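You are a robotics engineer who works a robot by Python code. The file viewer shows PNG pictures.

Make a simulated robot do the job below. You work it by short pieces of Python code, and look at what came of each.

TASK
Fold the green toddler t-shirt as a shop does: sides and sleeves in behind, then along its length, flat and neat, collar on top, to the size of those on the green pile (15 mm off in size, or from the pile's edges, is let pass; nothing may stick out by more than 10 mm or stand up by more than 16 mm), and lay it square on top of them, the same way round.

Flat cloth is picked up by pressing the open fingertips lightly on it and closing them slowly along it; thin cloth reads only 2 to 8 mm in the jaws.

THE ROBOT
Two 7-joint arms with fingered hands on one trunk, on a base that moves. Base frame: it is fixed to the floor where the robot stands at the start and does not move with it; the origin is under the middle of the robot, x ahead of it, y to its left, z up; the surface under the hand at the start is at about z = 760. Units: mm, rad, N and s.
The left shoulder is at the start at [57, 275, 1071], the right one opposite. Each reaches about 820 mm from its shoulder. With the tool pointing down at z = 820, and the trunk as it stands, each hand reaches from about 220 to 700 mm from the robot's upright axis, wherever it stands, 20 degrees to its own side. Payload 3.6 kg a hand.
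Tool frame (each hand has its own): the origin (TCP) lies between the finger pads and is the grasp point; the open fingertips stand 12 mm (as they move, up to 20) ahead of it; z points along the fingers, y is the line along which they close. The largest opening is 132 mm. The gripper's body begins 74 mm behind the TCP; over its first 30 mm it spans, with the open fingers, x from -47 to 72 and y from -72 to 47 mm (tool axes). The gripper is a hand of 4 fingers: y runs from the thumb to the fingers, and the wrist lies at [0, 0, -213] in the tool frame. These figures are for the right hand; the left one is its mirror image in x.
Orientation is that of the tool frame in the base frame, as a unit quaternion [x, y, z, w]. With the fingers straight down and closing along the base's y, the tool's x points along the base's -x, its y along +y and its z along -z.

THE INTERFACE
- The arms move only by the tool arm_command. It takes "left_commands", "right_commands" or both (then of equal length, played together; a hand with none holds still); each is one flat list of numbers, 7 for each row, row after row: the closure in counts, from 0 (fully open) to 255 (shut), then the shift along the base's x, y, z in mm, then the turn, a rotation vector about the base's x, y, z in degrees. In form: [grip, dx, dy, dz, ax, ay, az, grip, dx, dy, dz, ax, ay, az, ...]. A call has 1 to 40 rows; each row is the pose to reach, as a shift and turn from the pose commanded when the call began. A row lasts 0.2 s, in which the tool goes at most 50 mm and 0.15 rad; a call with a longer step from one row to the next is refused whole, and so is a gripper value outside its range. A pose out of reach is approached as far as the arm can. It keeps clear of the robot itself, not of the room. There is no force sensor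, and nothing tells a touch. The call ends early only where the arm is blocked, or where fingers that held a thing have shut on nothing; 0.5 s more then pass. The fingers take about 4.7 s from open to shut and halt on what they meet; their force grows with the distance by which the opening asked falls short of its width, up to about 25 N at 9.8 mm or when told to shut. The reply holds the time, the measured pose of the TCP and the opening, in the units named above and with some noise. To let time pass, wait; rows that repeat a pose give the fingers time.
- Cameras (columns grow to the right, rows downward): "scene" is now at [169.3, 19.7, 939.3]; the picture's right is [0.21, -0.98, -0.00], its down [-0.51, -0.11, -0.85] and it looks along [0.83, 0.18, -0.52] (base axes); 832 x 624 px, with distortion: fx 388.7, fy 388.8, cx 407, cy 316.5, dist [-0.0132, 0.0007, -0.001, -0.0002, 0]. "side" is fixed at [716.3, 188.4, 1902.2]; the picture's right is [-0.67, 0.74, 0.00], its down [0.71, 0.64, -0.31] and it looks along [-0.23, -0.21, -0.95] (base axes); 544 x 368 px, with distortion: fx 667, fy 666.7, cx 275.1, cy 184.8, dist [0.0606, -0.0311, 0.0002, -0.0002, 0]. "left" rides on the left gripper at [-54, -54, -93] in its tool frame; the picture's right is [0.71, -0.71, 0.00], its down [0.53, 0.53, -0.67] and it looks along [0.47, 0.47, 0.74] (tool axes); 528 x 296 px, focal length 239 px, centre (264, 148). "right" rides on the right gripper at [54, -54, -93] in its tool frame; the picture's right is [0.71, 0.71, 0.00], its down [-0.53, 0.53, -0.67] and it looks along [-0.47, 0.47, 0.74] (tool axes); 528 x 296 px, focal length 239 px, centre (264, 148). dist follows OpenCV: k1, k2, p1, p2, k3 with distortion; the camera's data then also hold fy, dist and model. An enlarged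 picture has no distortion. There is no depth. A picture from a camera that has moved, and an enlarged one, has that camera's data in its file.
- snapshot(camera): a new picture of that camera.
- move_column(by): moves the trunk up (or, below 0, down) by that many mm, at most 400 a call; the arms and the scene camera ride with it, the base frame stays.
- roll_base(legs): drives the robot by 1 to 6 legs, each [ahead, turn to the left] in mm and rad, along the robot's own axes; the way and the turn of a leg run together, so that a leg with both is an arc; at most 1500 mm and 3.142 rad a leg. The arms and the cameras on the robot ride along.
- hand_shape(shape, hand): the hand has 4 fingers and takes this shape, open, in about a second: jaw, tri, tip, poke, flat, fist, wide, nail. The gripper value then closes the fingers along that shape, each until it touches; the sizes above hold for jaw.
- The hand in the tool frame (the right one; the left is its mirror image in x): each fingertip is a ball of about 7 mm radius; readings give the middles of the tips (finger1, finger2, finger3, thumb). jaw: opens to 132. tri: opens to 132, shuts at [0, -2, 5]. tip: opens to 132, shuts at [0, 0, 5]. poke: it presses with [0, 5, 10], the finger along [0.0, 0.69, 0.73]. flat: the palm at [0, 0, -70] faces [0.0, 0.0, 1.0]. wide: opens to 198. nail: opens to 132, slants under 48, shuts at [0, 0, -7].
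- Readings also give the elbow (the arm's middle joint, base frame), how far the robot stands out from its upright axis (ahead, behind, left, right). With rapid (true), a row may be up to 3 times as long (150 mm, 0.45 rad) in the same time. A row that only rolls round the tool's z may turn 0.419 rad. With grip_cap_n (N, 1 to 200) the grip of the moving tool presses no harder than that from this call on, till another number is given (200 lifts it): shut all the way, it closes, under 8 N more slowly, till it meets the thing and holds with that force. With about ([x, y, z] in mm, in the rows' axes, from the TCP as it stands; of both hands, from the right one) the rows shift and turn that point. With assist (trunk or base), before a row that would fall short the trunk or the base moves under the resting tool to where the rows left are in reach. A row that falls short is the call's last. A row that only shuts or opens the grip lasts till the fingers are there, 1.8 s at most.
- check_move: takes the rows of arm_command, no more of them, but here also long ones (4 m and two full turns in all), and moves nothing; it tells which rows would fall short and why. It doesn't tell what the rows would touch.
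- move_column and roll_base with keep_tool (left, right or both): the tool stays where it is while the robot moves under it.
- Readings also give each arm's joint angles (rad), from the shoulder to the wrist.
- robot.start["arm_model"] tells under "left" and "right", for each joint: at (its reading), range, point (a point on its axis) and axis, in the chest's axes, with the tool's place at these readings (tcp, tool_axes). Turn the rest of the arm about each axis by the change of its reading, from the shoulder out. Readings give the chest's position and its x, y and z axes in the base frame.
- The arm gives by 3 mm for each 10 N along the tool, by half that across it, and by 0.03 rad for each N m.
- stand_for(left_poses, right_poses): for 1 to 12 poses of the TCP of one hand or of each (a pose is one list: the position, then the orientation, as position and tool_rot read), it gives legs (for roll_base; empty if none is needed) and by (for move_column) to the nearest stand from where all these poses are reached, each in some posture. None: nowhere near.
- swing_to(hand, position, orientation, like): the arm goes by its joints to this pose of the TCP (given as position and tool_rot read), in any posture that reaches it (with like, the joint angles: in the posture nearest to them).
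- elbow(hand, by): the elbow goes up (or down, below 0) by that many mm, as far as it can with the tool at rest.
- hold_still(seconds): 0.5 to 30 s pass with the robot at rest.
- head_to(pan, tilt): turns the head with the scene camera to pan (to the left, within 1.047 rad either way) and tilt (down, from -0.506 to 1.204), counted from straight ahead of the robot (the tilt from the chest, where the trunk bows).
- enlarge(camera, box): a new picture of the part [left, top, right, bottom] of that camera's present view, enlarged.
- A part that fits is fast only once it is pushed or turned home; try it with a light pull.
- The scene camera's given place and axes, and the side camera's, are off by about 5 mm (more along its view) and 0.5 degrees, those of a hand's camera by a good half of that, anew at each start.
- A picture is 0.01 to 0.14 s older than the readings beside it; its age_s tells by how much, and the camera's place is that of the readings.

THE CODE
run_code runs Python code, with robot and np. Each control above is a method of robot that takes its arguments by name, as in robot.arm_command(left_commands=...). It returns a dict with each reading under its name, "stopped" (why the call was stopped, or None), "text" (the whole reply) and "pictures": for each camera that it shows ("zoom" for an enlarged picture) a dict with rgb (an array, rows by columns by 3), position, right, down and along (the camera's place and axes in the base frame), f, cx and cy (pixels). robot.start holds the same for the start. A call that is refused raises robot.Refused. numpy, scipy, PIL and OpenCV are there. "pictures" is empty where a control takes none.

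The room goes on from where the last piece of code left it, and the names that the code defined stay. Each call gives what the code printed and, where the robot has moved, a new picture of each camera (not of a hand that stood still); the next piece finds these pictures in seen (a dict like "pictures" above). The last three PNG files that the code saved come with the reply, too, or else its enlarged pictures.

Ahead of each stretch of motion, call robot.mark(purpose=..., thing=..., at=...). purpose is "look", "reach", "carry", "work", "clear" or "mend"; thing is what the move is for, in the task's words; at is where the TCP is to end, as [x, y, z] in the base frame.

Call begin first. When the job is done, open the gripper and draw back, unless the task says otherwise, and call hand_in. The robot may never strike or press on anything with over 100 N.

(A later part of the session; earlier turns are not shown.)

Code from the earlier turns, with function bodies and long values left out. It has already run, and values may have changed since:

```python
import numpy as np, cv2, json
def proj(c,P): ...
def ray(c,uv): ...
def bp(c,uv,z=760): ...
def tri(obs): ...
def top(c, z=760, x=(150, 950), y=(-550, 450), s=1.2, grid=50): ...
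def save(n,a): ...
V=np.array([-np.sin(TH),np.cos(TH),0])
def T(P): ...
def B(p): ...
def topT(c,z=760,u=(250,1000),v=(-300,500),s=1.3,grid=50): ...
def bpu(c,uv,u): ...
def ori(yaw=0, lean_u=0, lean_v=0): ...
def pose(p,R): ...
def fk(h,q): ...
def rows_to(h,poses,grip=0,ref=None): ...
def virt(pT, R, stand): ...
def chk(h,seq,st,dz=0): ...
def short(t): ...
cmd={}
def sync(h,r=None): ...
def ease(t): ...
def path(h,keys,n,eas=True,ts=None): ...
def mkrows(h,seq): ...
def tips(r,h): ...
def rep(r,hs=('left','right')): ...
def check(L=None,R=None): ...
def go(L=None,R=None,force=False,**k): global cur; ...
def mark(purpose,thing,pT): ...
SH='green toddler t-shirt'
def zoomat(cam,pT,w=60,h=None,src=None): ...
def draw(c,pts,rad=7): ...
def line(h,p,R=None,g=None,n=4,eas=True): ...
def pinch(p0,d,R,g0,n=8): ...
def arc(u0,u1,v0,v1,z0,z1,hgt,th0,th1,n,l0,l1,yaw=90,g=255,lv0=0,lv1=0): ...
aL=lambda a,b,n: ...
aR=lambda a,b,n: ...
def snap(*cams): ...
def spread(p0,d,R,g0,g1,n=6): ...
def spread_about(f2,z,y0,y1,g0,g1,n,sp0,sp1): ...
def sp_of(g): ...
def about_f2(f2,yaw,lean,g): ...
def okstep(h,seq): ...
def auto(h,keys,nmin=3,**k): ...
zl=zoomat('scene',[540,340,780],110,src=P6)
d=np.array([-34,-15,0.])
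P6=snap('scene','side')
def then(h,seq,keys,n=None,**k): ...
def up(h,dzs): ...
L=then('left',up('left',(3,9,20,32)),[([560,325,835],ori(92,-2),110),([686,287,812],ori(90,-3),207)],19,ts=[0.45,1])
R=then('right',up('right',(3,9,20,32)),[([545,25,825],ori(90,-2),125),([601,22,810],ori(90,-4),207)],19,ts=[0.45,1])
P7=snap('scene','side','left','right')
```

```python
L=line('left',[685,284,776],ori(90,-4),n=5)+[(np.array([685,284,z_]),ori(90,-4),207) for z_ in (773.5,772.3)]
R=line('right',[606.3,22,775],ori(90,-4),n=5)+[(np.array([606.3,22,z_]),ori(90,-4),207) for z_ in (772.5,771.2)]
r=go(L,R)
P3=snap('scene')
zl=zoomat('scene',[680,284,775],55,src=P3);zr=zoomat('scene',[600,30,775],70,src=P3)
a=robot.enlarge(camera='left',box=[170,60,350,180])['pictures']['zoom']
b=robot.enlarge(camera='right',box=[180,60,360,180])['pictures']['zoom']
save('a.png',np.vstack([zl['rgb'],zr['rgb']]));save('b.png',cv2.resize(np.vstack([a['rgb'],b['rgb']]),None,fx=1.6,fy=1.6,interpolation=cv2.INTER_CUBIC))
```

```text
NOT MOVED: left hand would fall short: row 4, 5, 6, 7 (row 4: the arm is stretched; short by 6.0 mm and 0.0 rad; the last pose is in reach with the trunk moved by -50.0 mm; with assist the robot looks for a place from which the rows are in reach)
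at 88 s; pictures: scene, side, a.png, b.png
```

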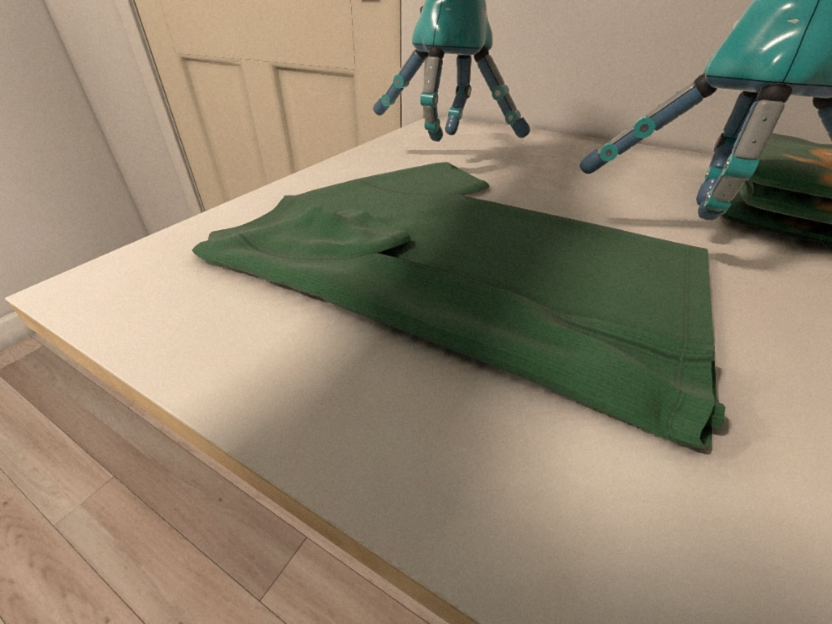

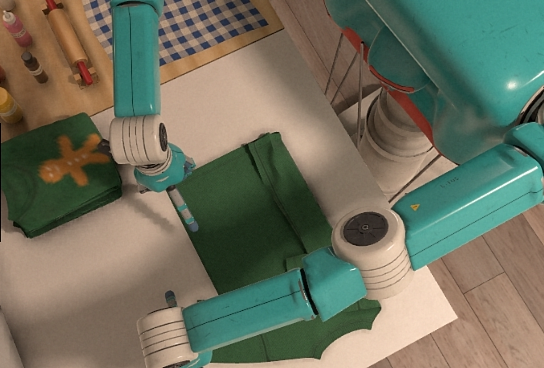

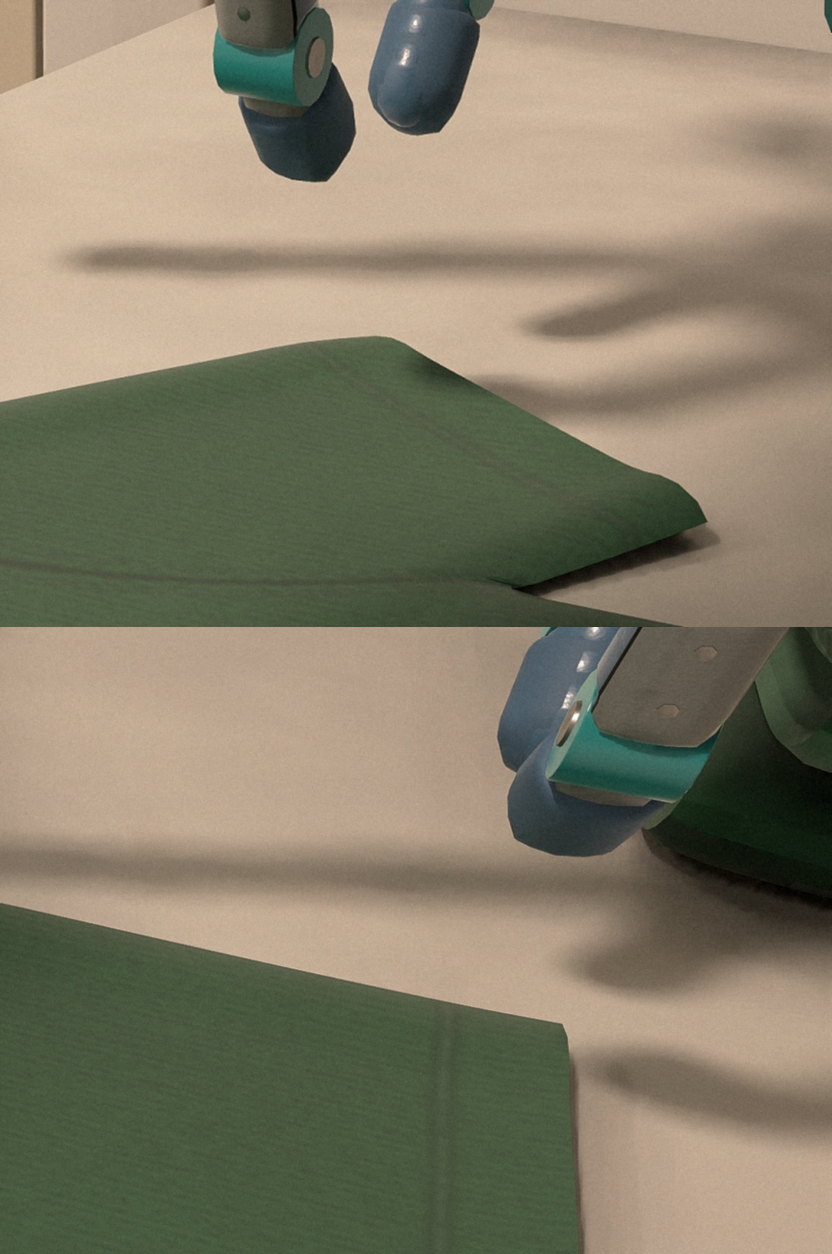

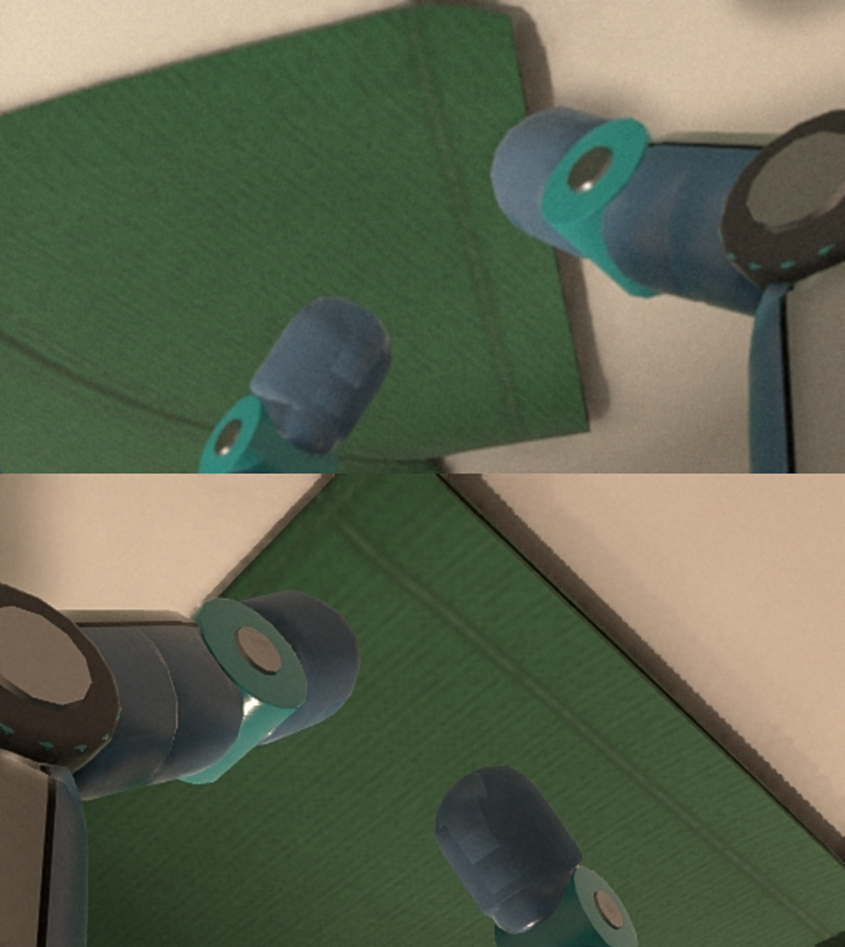

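```python
for ln in (-2,-1.5,-1,0):
    L=line('left',[683,284,776],ori(90,ln),n=5)+[(np.array([683,284,z_]),ori(90,ln),207) for z_ in (773.5,772.3)]
    if check(L+[(np.array([683,284,770.5]),ori(90,ln),255)],None).startswith('every'): break
print(ln);LN=ln
r=go(L,R)
P3=snap('scene')
zl=zoomat('scene',[680,284,775],55,src=P3);zr=zoomat('scene',[600,30,775],70,src=P3)
a=robot.enlarge(camera='left',box=[170,60,350,180])['pictures']['zoom']
b=robot.enlarge(camera='right',box=[180,60,360,180])['pictures']['zoom']
save('a.png',np.vstack([zl['rgb'],zr['rgb']]));save('b.png',cv2.resize(np.vstack([a['rgb'],b['rgb']]),None,fx=1.6,fy=1.6,interpolation=cv2.INTER_CUBIC))
```

```text
-2
stopped: None t 89.3
left tcp [683.4 283.5 774.3] err [ 0.4 -0.5  2. ] rot err 0.005 gap 25.7 
   f2 [664.5 284.  769.9] th [701.1 283.8 768.9] tool [-0.5, 18.8, 5.0] [-0.2, -17.8, 4.9] 
   q [1.634, 0.339, -1.902, 0.44, -0.983, 1.342, 0.234] elbow [ 408.8  324.8 1048. ]
right tcp [605.6  21.8 775.1] err [-0.7 -0.2  3.9] rot err 0.004 gap 25.4 
   f2 [586.6  21.5 771.6] th [623.6  21.3 769.3] tool [0.3, 18.8, 4.8] [0.4, -18.3, 4.6] 
   q [1.531, 0.435, -1.407, 1.147, 1.623, -1.433, -2.023] elbow [ 470.5 -222.1 1036.9]
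at 89 s; pictures: scene, right, left, side, a.png, b.png
```

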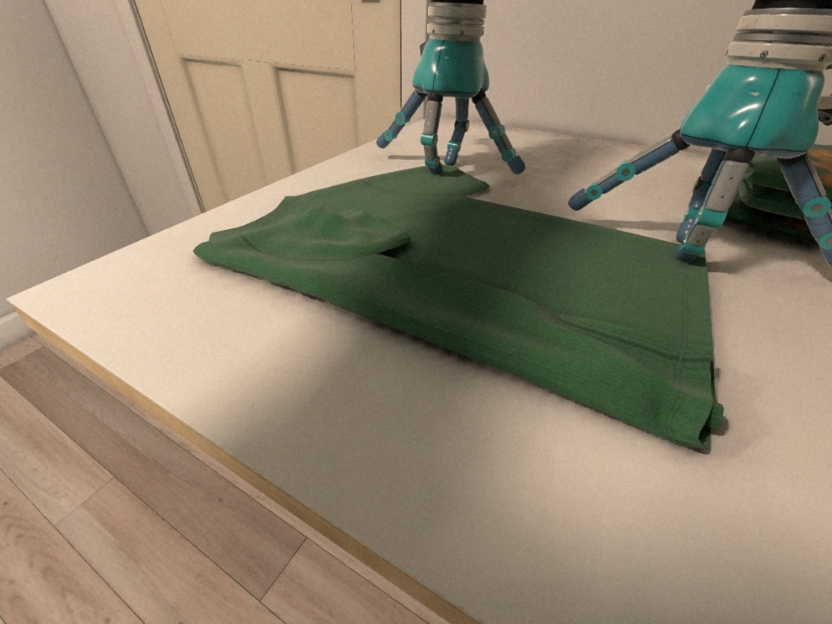

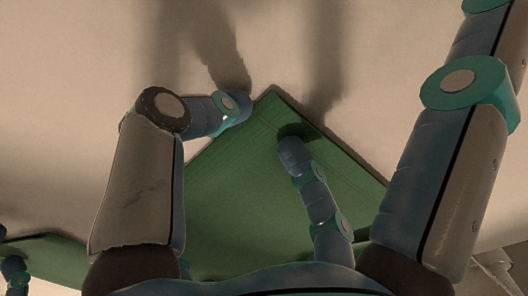

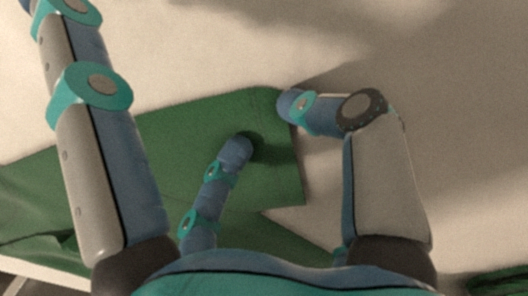

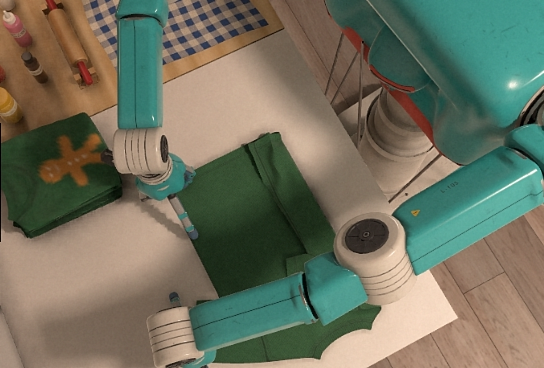

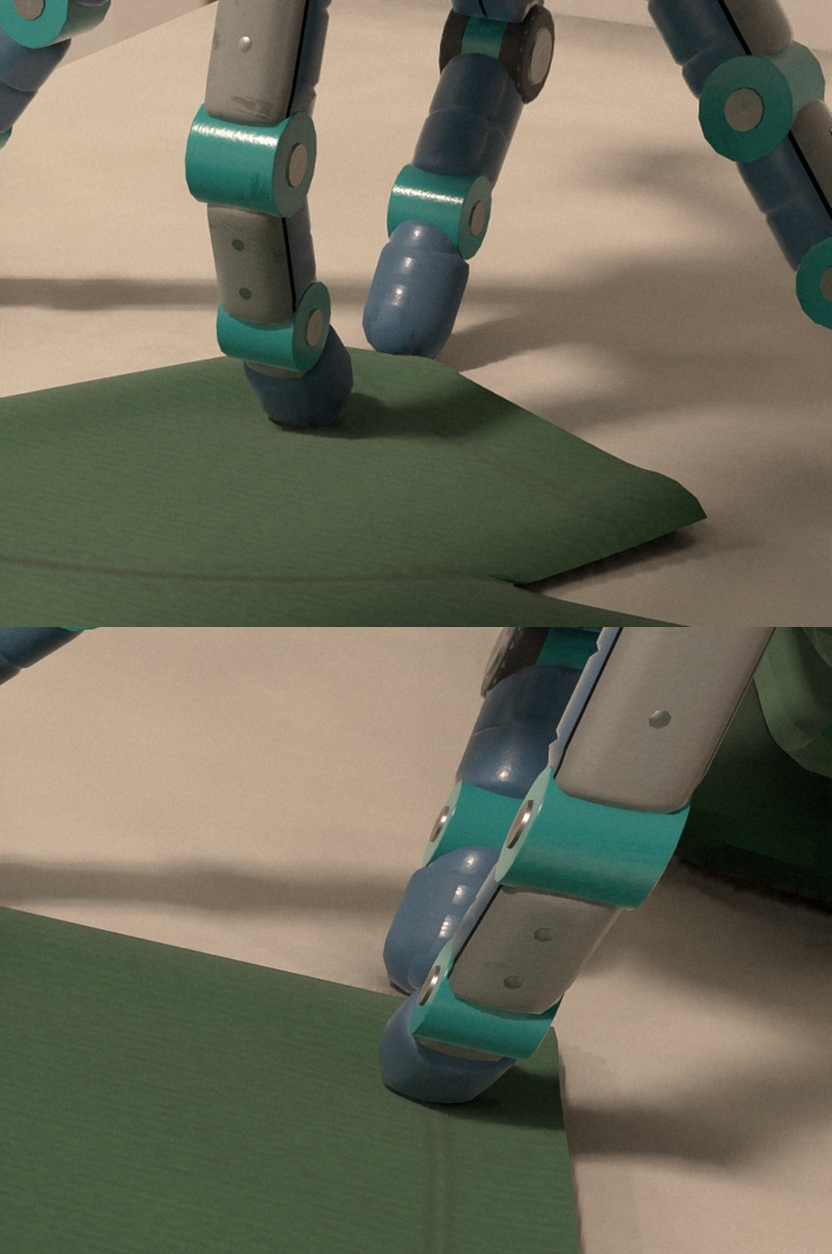

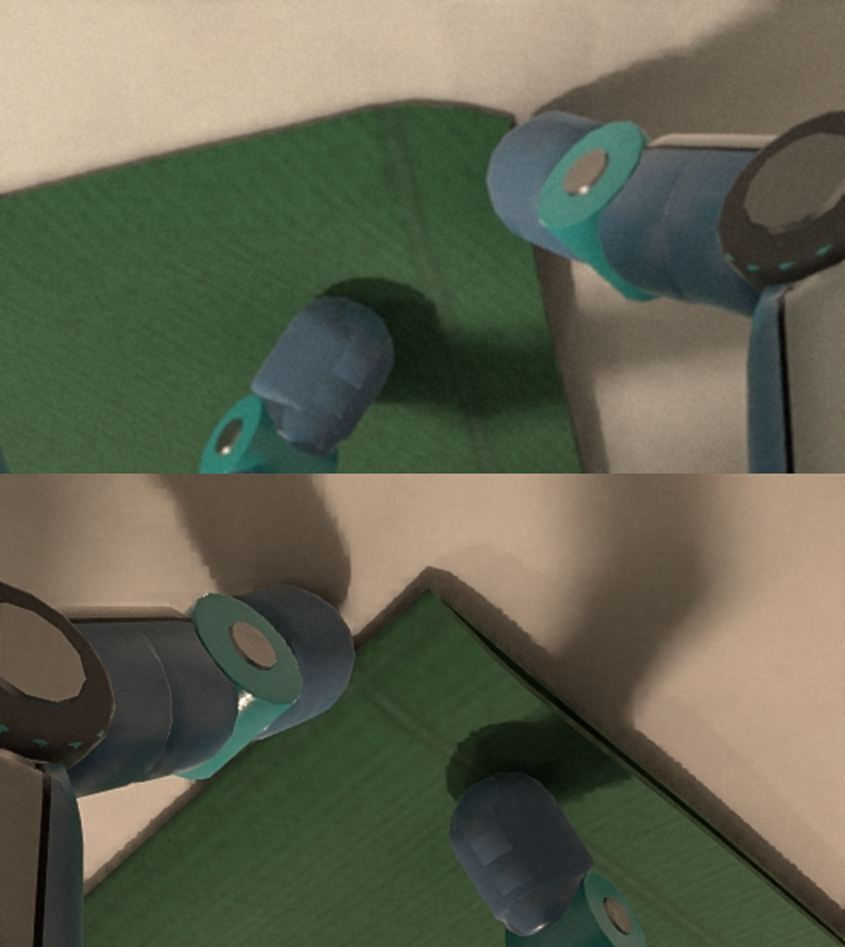

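```python
mark('work',SH,[683,284,772])
L=pinch([683,284,772.3],[0,0,-1.0],ori(90,-2),207,6)
R=pinch([606,22,771.2],[0,0,-1.0],ori(90,-1.5),207,6)
r=go([L[0]]+L,[R[0]]+R)
P3=snap('scene','side')
zl=zoomat('scene',[680,284,775],55,src=P3);zr=zoomat('scene',[600,30,775],70,src=P3)
a=robot.enlarge(camera='left',box=[170,60,350,180])['pictures']['zoom']
b=robot.enlarge(camera='right',box=[180,60,360,180])['pictures']['zoom']
save('a.png',np.vstack([zl['rgb'],zr['rgb']]));save('b.png',cv2.resize(np.vstack([a['rgb'],b['rgb']]),None,fx=1.6,fy=1.6,interpolation=cv2.INTER_CUBIC))
save('c.png',np.hstack([topT(P3['side'],z=765,u=(340,800),v=(-50,470),s=1.4),topT(P3['scene'],z=764,u=(340,800),v=(-50,470),s=1.4)]))
```

```text
stopped: None t 92.1
left tcp [682.8 283.7 771.7] err [-0.2 -0.3  0.4] rot err 0.003 gap 13.3 
   f2 [676.4 283.6 770.8] th [690.2 283.8 768.7] tool [0.1, 6.4, 1.1] [-0.1, -7.5, 2.7] 
   q [1.632, 0.342, -1.902, 0.45, -0.983, 1.337, 0.237] elbow [ 409.2  326.5 1047. ]
right tcp [605.3  21.6 772.7] err [-0.7 -0.4  2.5] rot err 0.003 gap 12.5 
   f2 [599.6  21.7 772.9] th [612.   21.1 770.5] tool [-0.1, 5.7, 0.0] [0.5, -6.8, 2.0] 
   q [1.529, 0.456, -1.415, 1.206, 1.587, -1.403, -1.981] elbow [ 471.8 -228.1 1037.9]
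at 92 s; pictures: scene, right, left, side, a.png, b.png, c.png
```

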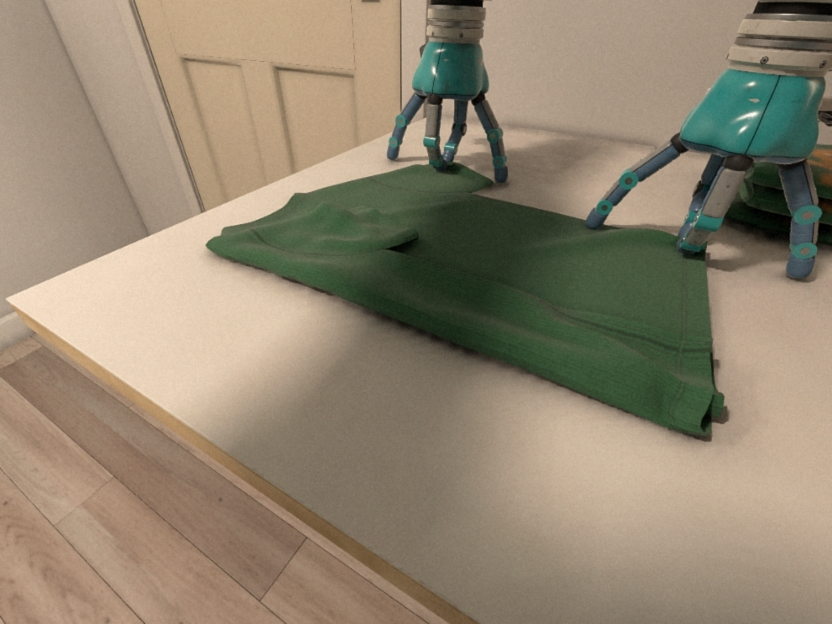

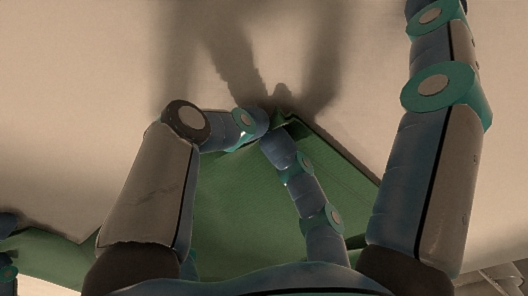

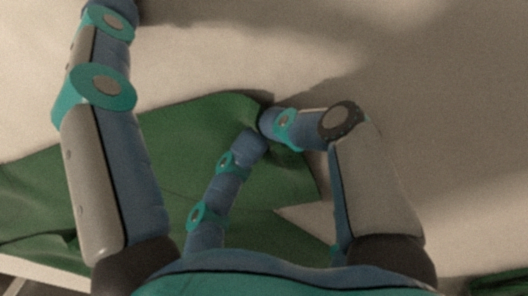

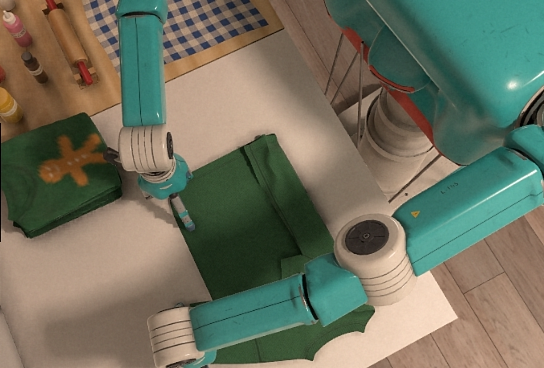

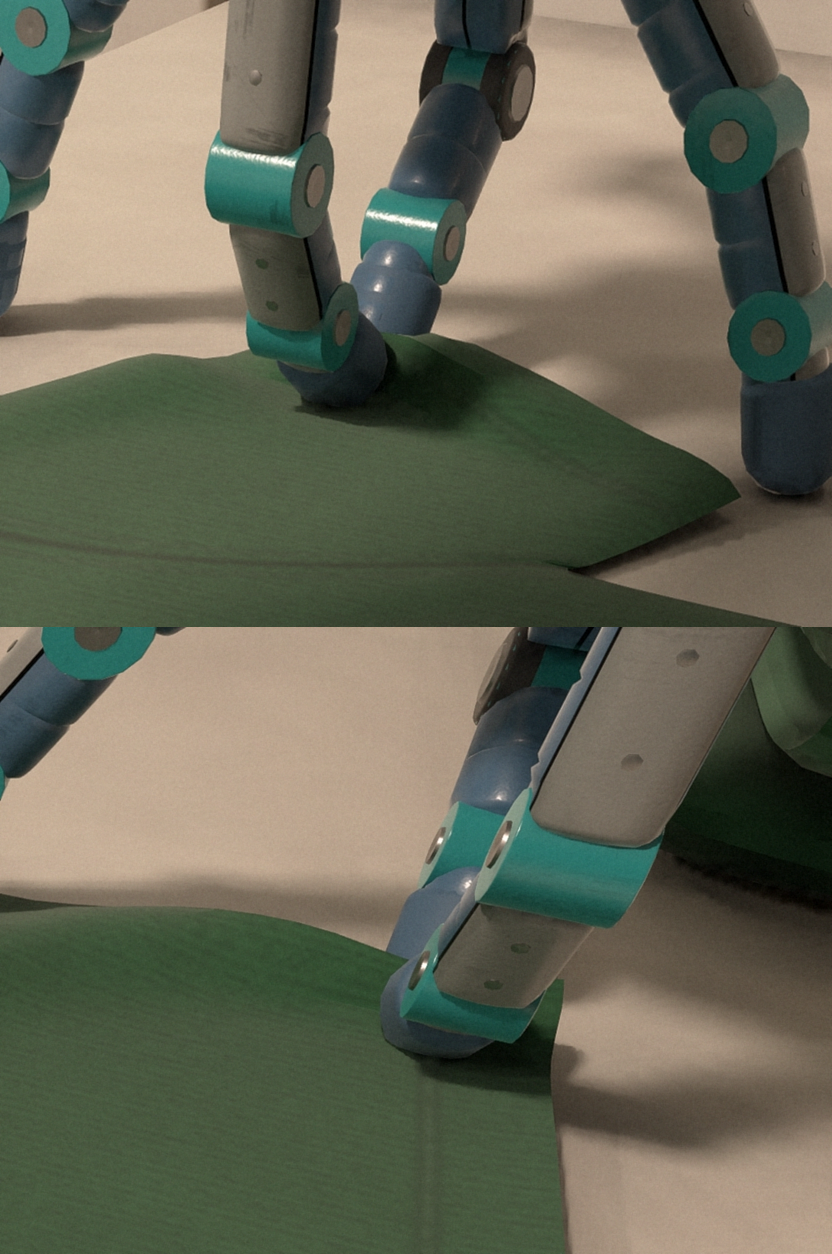

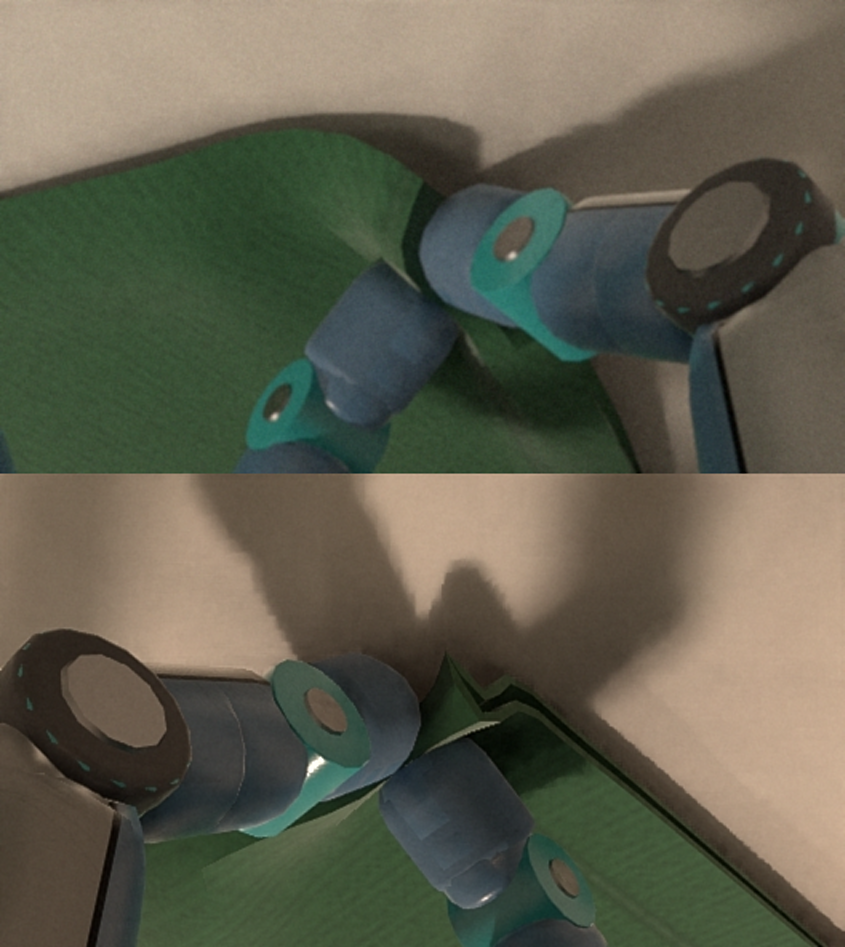

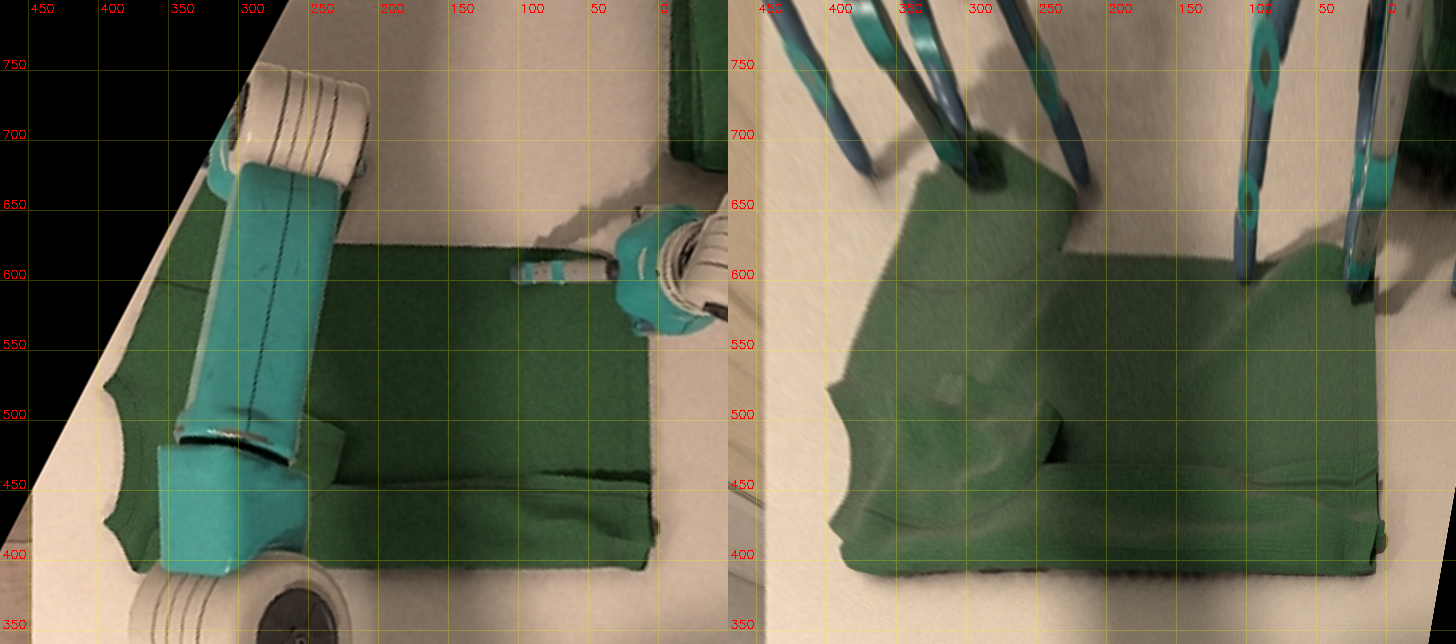

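```python
mark('work',SH,[440,284,797])
for le in (40,35,30,25):
    L=arc(683,440,284,284,771.3,797,100,0,180,20,-2,le)
    R=arc(606,513,22,22,770.2,788,37,0,180,20,-1.5,40)
    t=check(L,R);print(le,t,okstep('left',L))
    if t.startswith('every'):break
r=go(L,R)
P3=snap('scene','side')
zl=zoomat('scene',[470,284,785],130,src=P3);zr=zoomat('scene',[520,50,775],110,src=P3)
a=robot.enlarge(camera='left',box=[130,20,390,200])['pictures']['zoom']
b=robot.enlarge(camera='right',box=[140,20,400,200])['pictures']['zoom']
save('a.png',np.vstack([zl['rgb'],zr['rgb']]));save('b.png',cv2.resize(np.vstack([a['rgb'],b['rgb']]),None,fx=1.6,fy=1.6,interpolation=cv2.INTER_CUBIC))
save('c.png',topT(P3['side'],z=768,u=(340,660),v=(-50,470),s=2.6))
```

```text
40 left hand would fall short: row 18, 19, 20 (row 18: joint 3, 4 at its end (1 is at the shoulder); short by 10.0 mm and 0.052 rad; another posture of the arm reaches the last pose; with assist the robot looks for a place from which the rows are in reach) True
35 every row is in reach True
stopped: None t 96.6
left tcp [440.2 283.5 797.5] err [ 0.2 -0.5  0.5] rot err 0.003 gap 12.9 
   f2 [435.5 283.4 792.9] th [447.9 283.6 799.6] tool [0.1, 6.4, 1.1] [-0.1, -7.5, 2.7] 
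   q [1.988, 0.976, -2.3, 2.51, -2.644, 1.044, 2.231] elbow [ 331.5  477.9 1188. ]
right tcp [512.   21.8 789.1] err [-1.  -0.2  1.1] rot err 0.003 gap 12.5 
   f2 [509.2  22.3 786.7] th [520.1  22.5 792.4] tool [-0.5, 3.7, 0.1] [-0.7, -8.4, 2.7] 
   q [1.634, 0.48, -1.682, 2.068, 0.796, -1.567, -0.97] elbow [ 472.7 -227.6 1064. ]
at 97 s; pictures: scene, right, left, side, a.png, b.png, c.png
```

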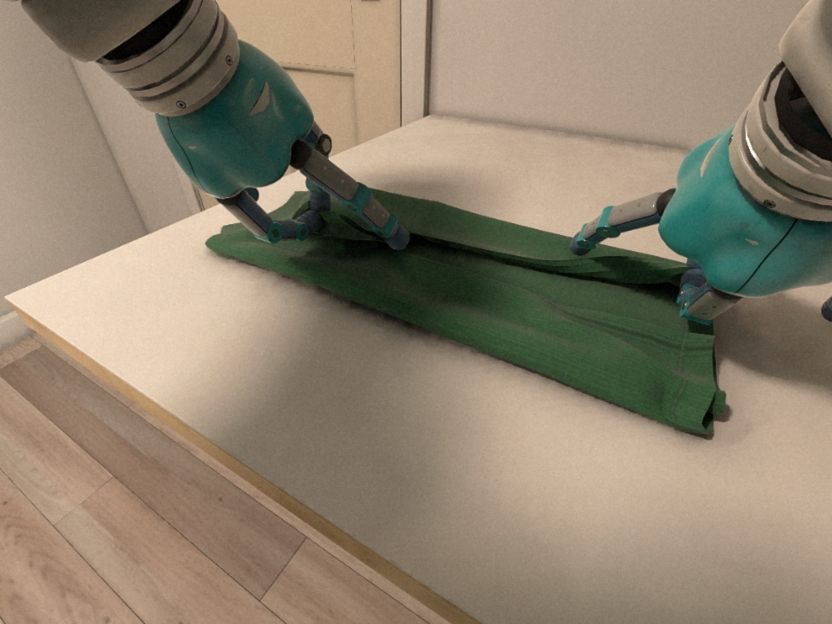

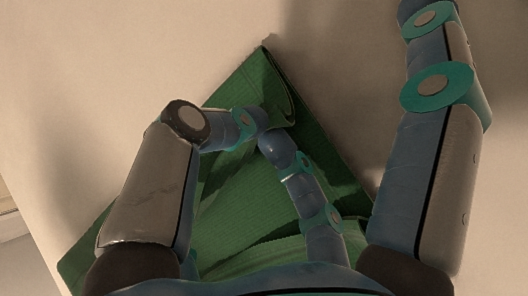

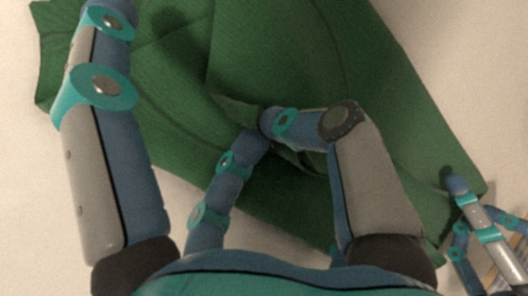

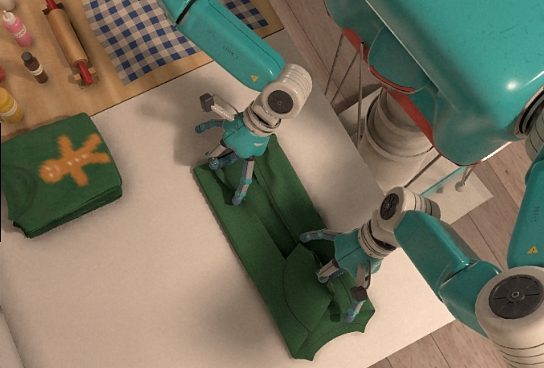

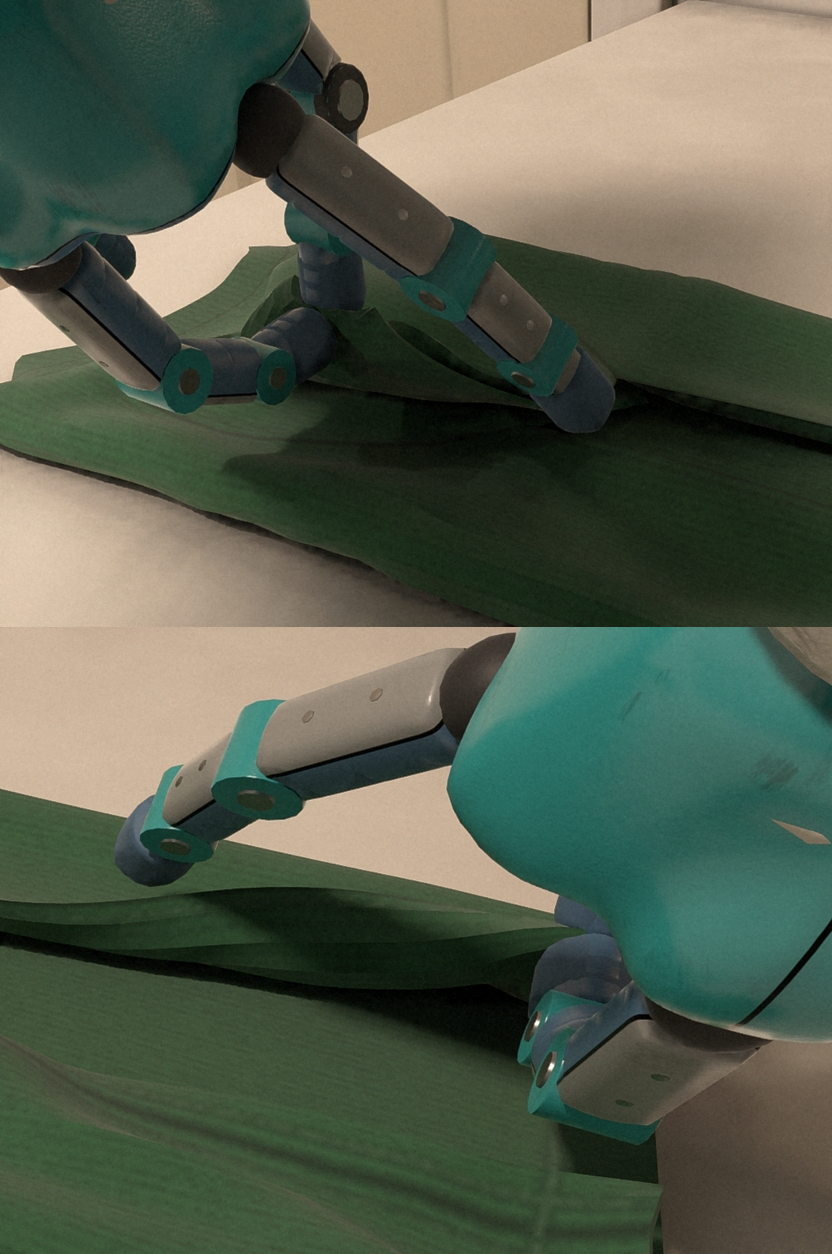

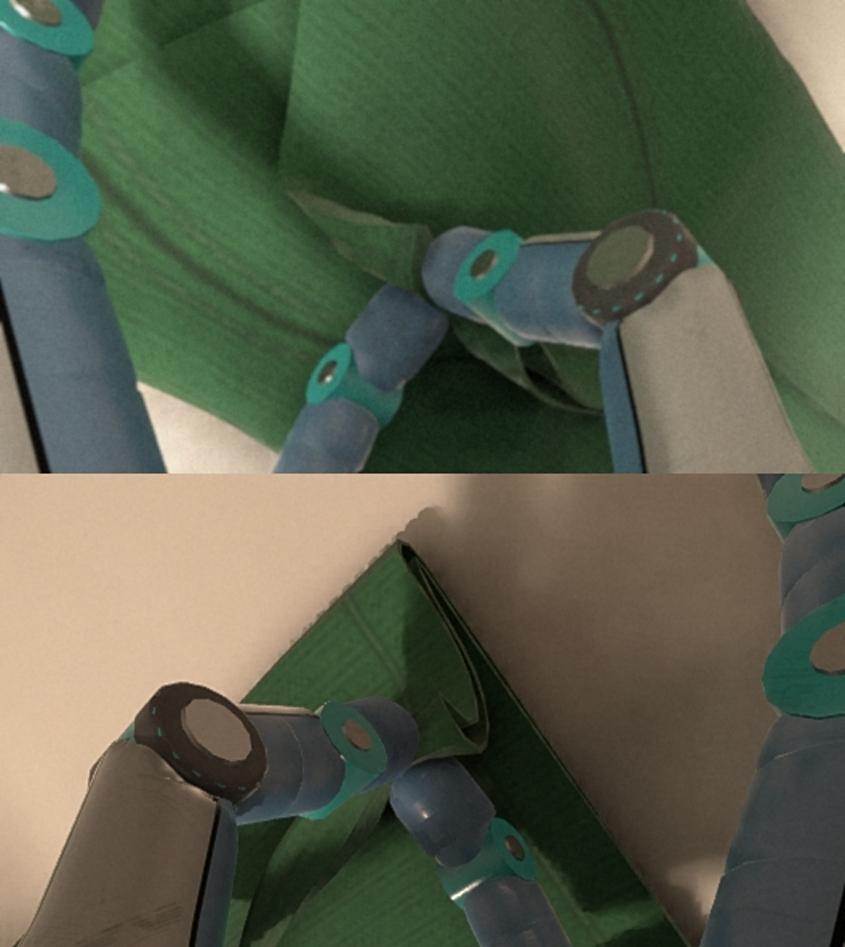

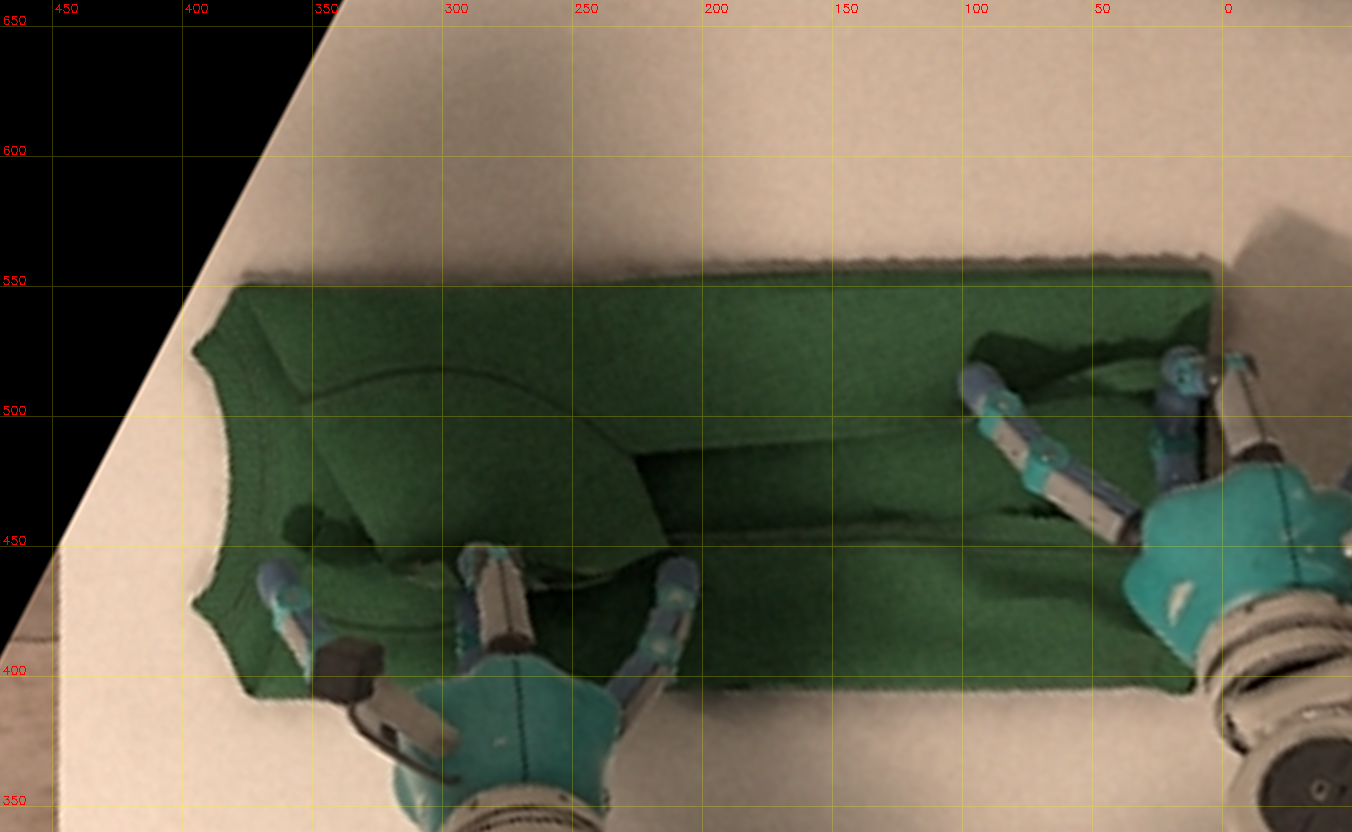

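```python
mark('clear',SH,[400,300,850])
L=path('left',[([443,284,792],ori(90,33),255),([426,284,795],ori(90,23),210),([402,284,793],ori(90,10),210),([395,290,815],ori(90,3),210),([400,310,850],ori(90,0),210)],18,ts=[0.12,0.42,0.65,0.82,1])
R=path('right',[([512,22,783],ori(90,36),255),([499,22,786],ori(90,24),210),([483,22,786],ori(90,8),210),([478,15,810],ori(90,2),210),([470,-20,850],ori(90,0),210)],18,ts=[0.12,0.42,0.65,0.82,1])
print(okstep('left',L),okstep('right',R))
r=go(L,R)
P3=snap('scene','side')
zl=zoomat('scene',[470,284,775],140,src=P3);zr=zoomat('scene',[480,70,775],140,src=P3)
save('a.png',zl['rgb']);save('b.png',zr['rgb'])
save('c.png',topT(P3['side'],z=768,u=(340,660),v=(-50,470),s=2.6))
```

```text
True True
stopped: None t 100.8
left tcp [399.9 310.1 850.5] err [-0.1  0.1  0.5] rot err 0.005 gap 24.2 
   f2 [380.9 310.9 845.4] th [417.8 309.8 845.7] tool [-0.8, 19.0, 5.1] [0.2, -17.9, 4.8] 
   q [2.155, 1.194, -2.164, 2.279, -1.346, 0.951, 1.133] elbow [ 272.8  512.6 1227.8]
right tcp [469.2 -20.9 851.5] err [-0.8 -0.9  1.5] rot err 0.004 gap 22.6 
   f2 [451.1 -21.1 847. ] th [486.9 -20.7 845.7] tool [0.3, 18.1, 4.5] [-0.2, -17.7, 5.8] 
   q [1.625, 0.759, -1.368, 1.977, 1.639, -1.457, -1.482] elbow [ 464.1 -308.8 1097. ]
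at 101 s; pictures: scene, right, left, side, a.png, b.png, c.png
```

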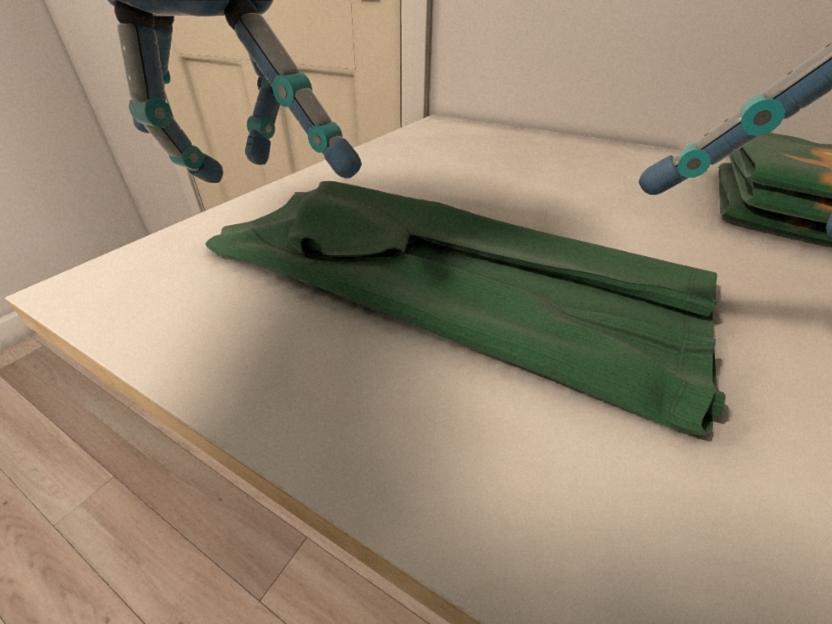

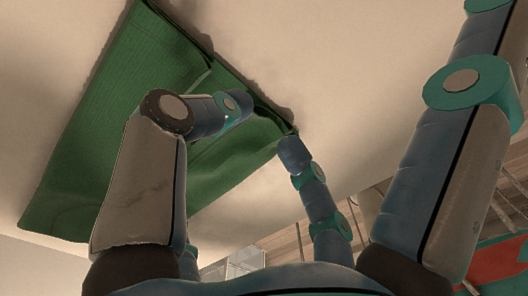

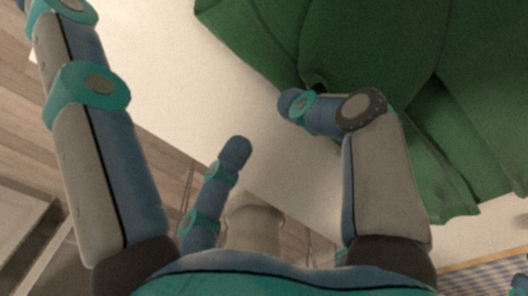

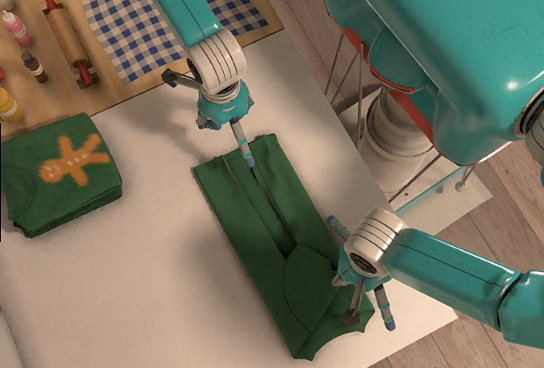

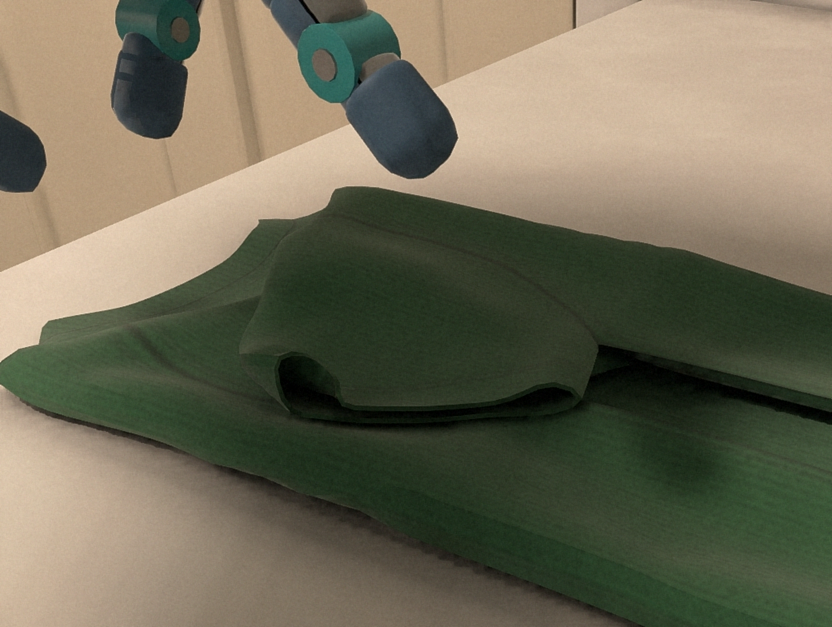

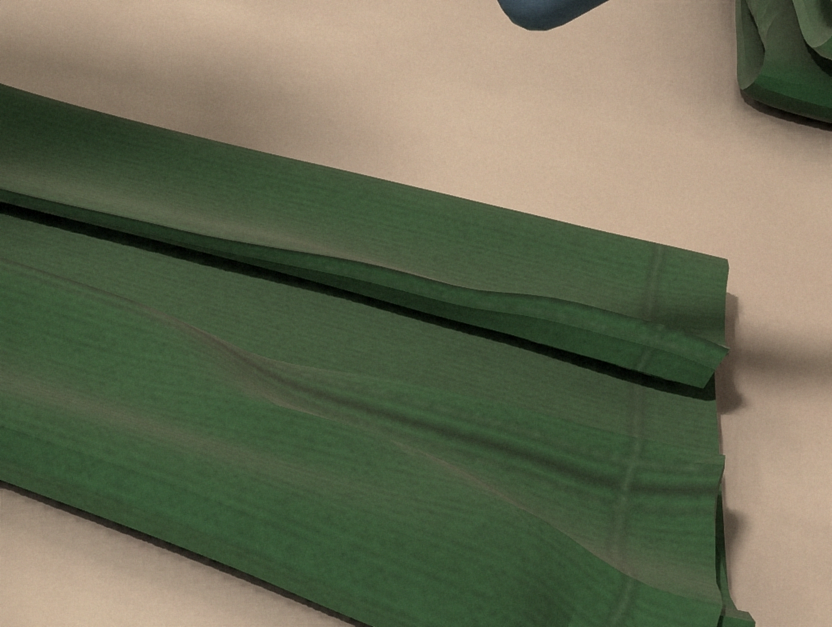

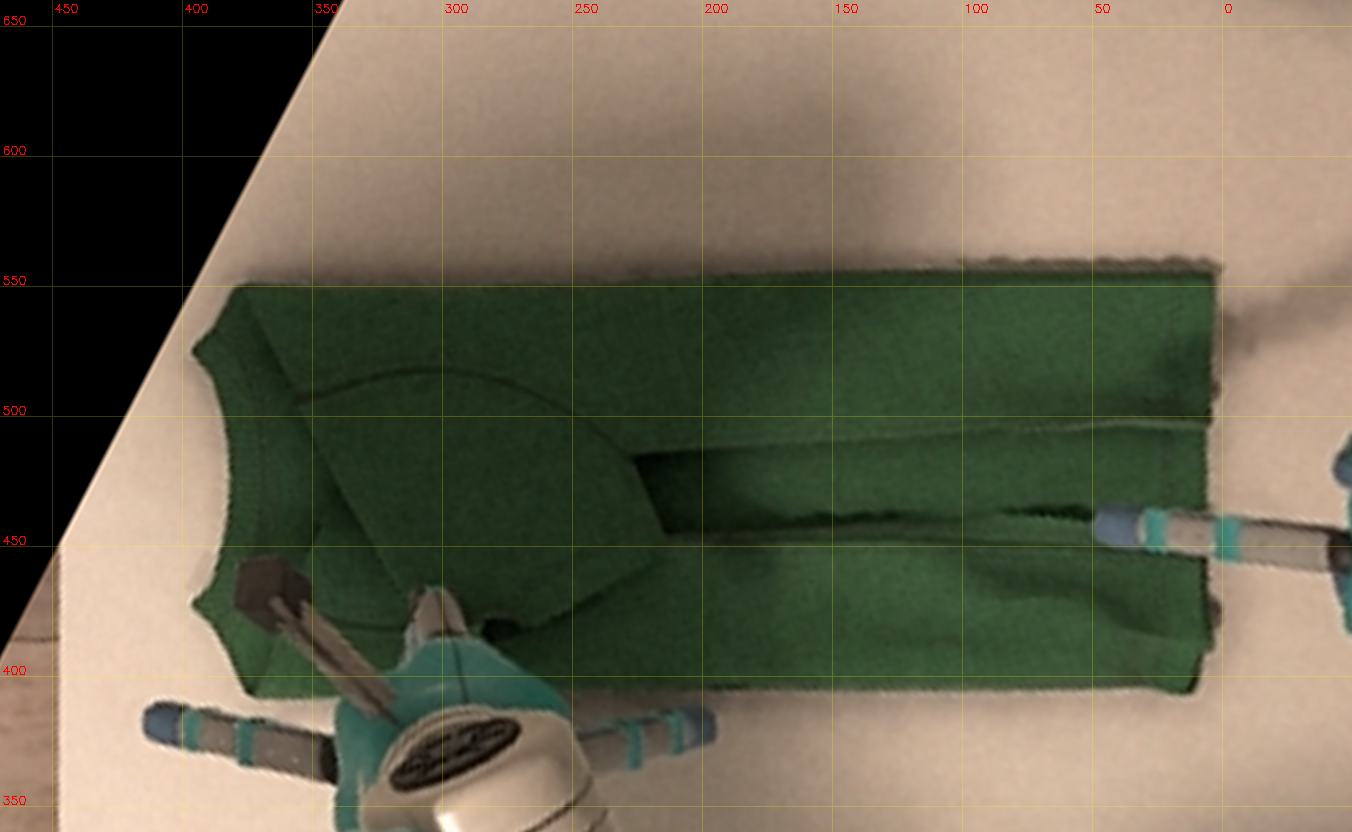

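```python
P8=dict(P3)
zs1=zoomat('side',[475,300,775],70,src=P8);zs2=zoomat('side',[475,40,775],70,src=P8)
save('a.png',cv2.resize(np.vstack([zs1['rgb'],zs2['rgb']]),None,fx=1.7,fy=1.7,interpolation=cv2.INTER_CUBIC))
b=robot.enlarge(camera='right',box=[110,0,330,160])['pictures']['zoom']
save('b.png',cv2.resize(b['rgb'],None,fx=2,fy=2,interpolation=cv2.INTER_CUBIC))
def bpv(c,uv,v):
    d=ray(c,uv);p=np.asarray(c['position']);return T(p+d*(v-p@V)/(d@V))
print('far fold top',[bpu(zl,q,543) for q in [(345,187),(500,213),(680,248),(830,293)]],[bpu(zr,q,549) for q in [(100,112),(400,182),(725,259)]])
print('sleeve pucker',bpu(zl,(290,352),416),bpu(zl,(292,416),411),'cuff low',bpu(zl,(582,398),445),'armpit',bpu(zl,(598,345),485))
print('flap edge',bpu(zr,(727,349),499),bpu(zr,(720,457),455))
print('collar pts',T(bp(zl,(259,220),764)),T(bp(zl,(44,322),764)))
```

```text
far fold top [array([543. , 373.5, 774.6]), array([543. , 304.3, 778.3]), array([543. , 235.1, 780.4]), array([543. , 184. , 777.1])] [array([549. , 169. , 772.8]), array([549. ,  82.7, 772.8]), array([549. ,   6.2, 772.6])]
sleeve pucker [416.  282.9 788.2] [411.  281.2 772.3] cuff low [445.  212.9 780.7] armpit [485.  231.5 773. ]
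flap edge [499.    8.5 776. ] [455.   11.3 777.4]
collar pts [522.3 399.2 764. ] [425.1 398.6 764. ]
at 101 s; pictures: a.png, b.png
```

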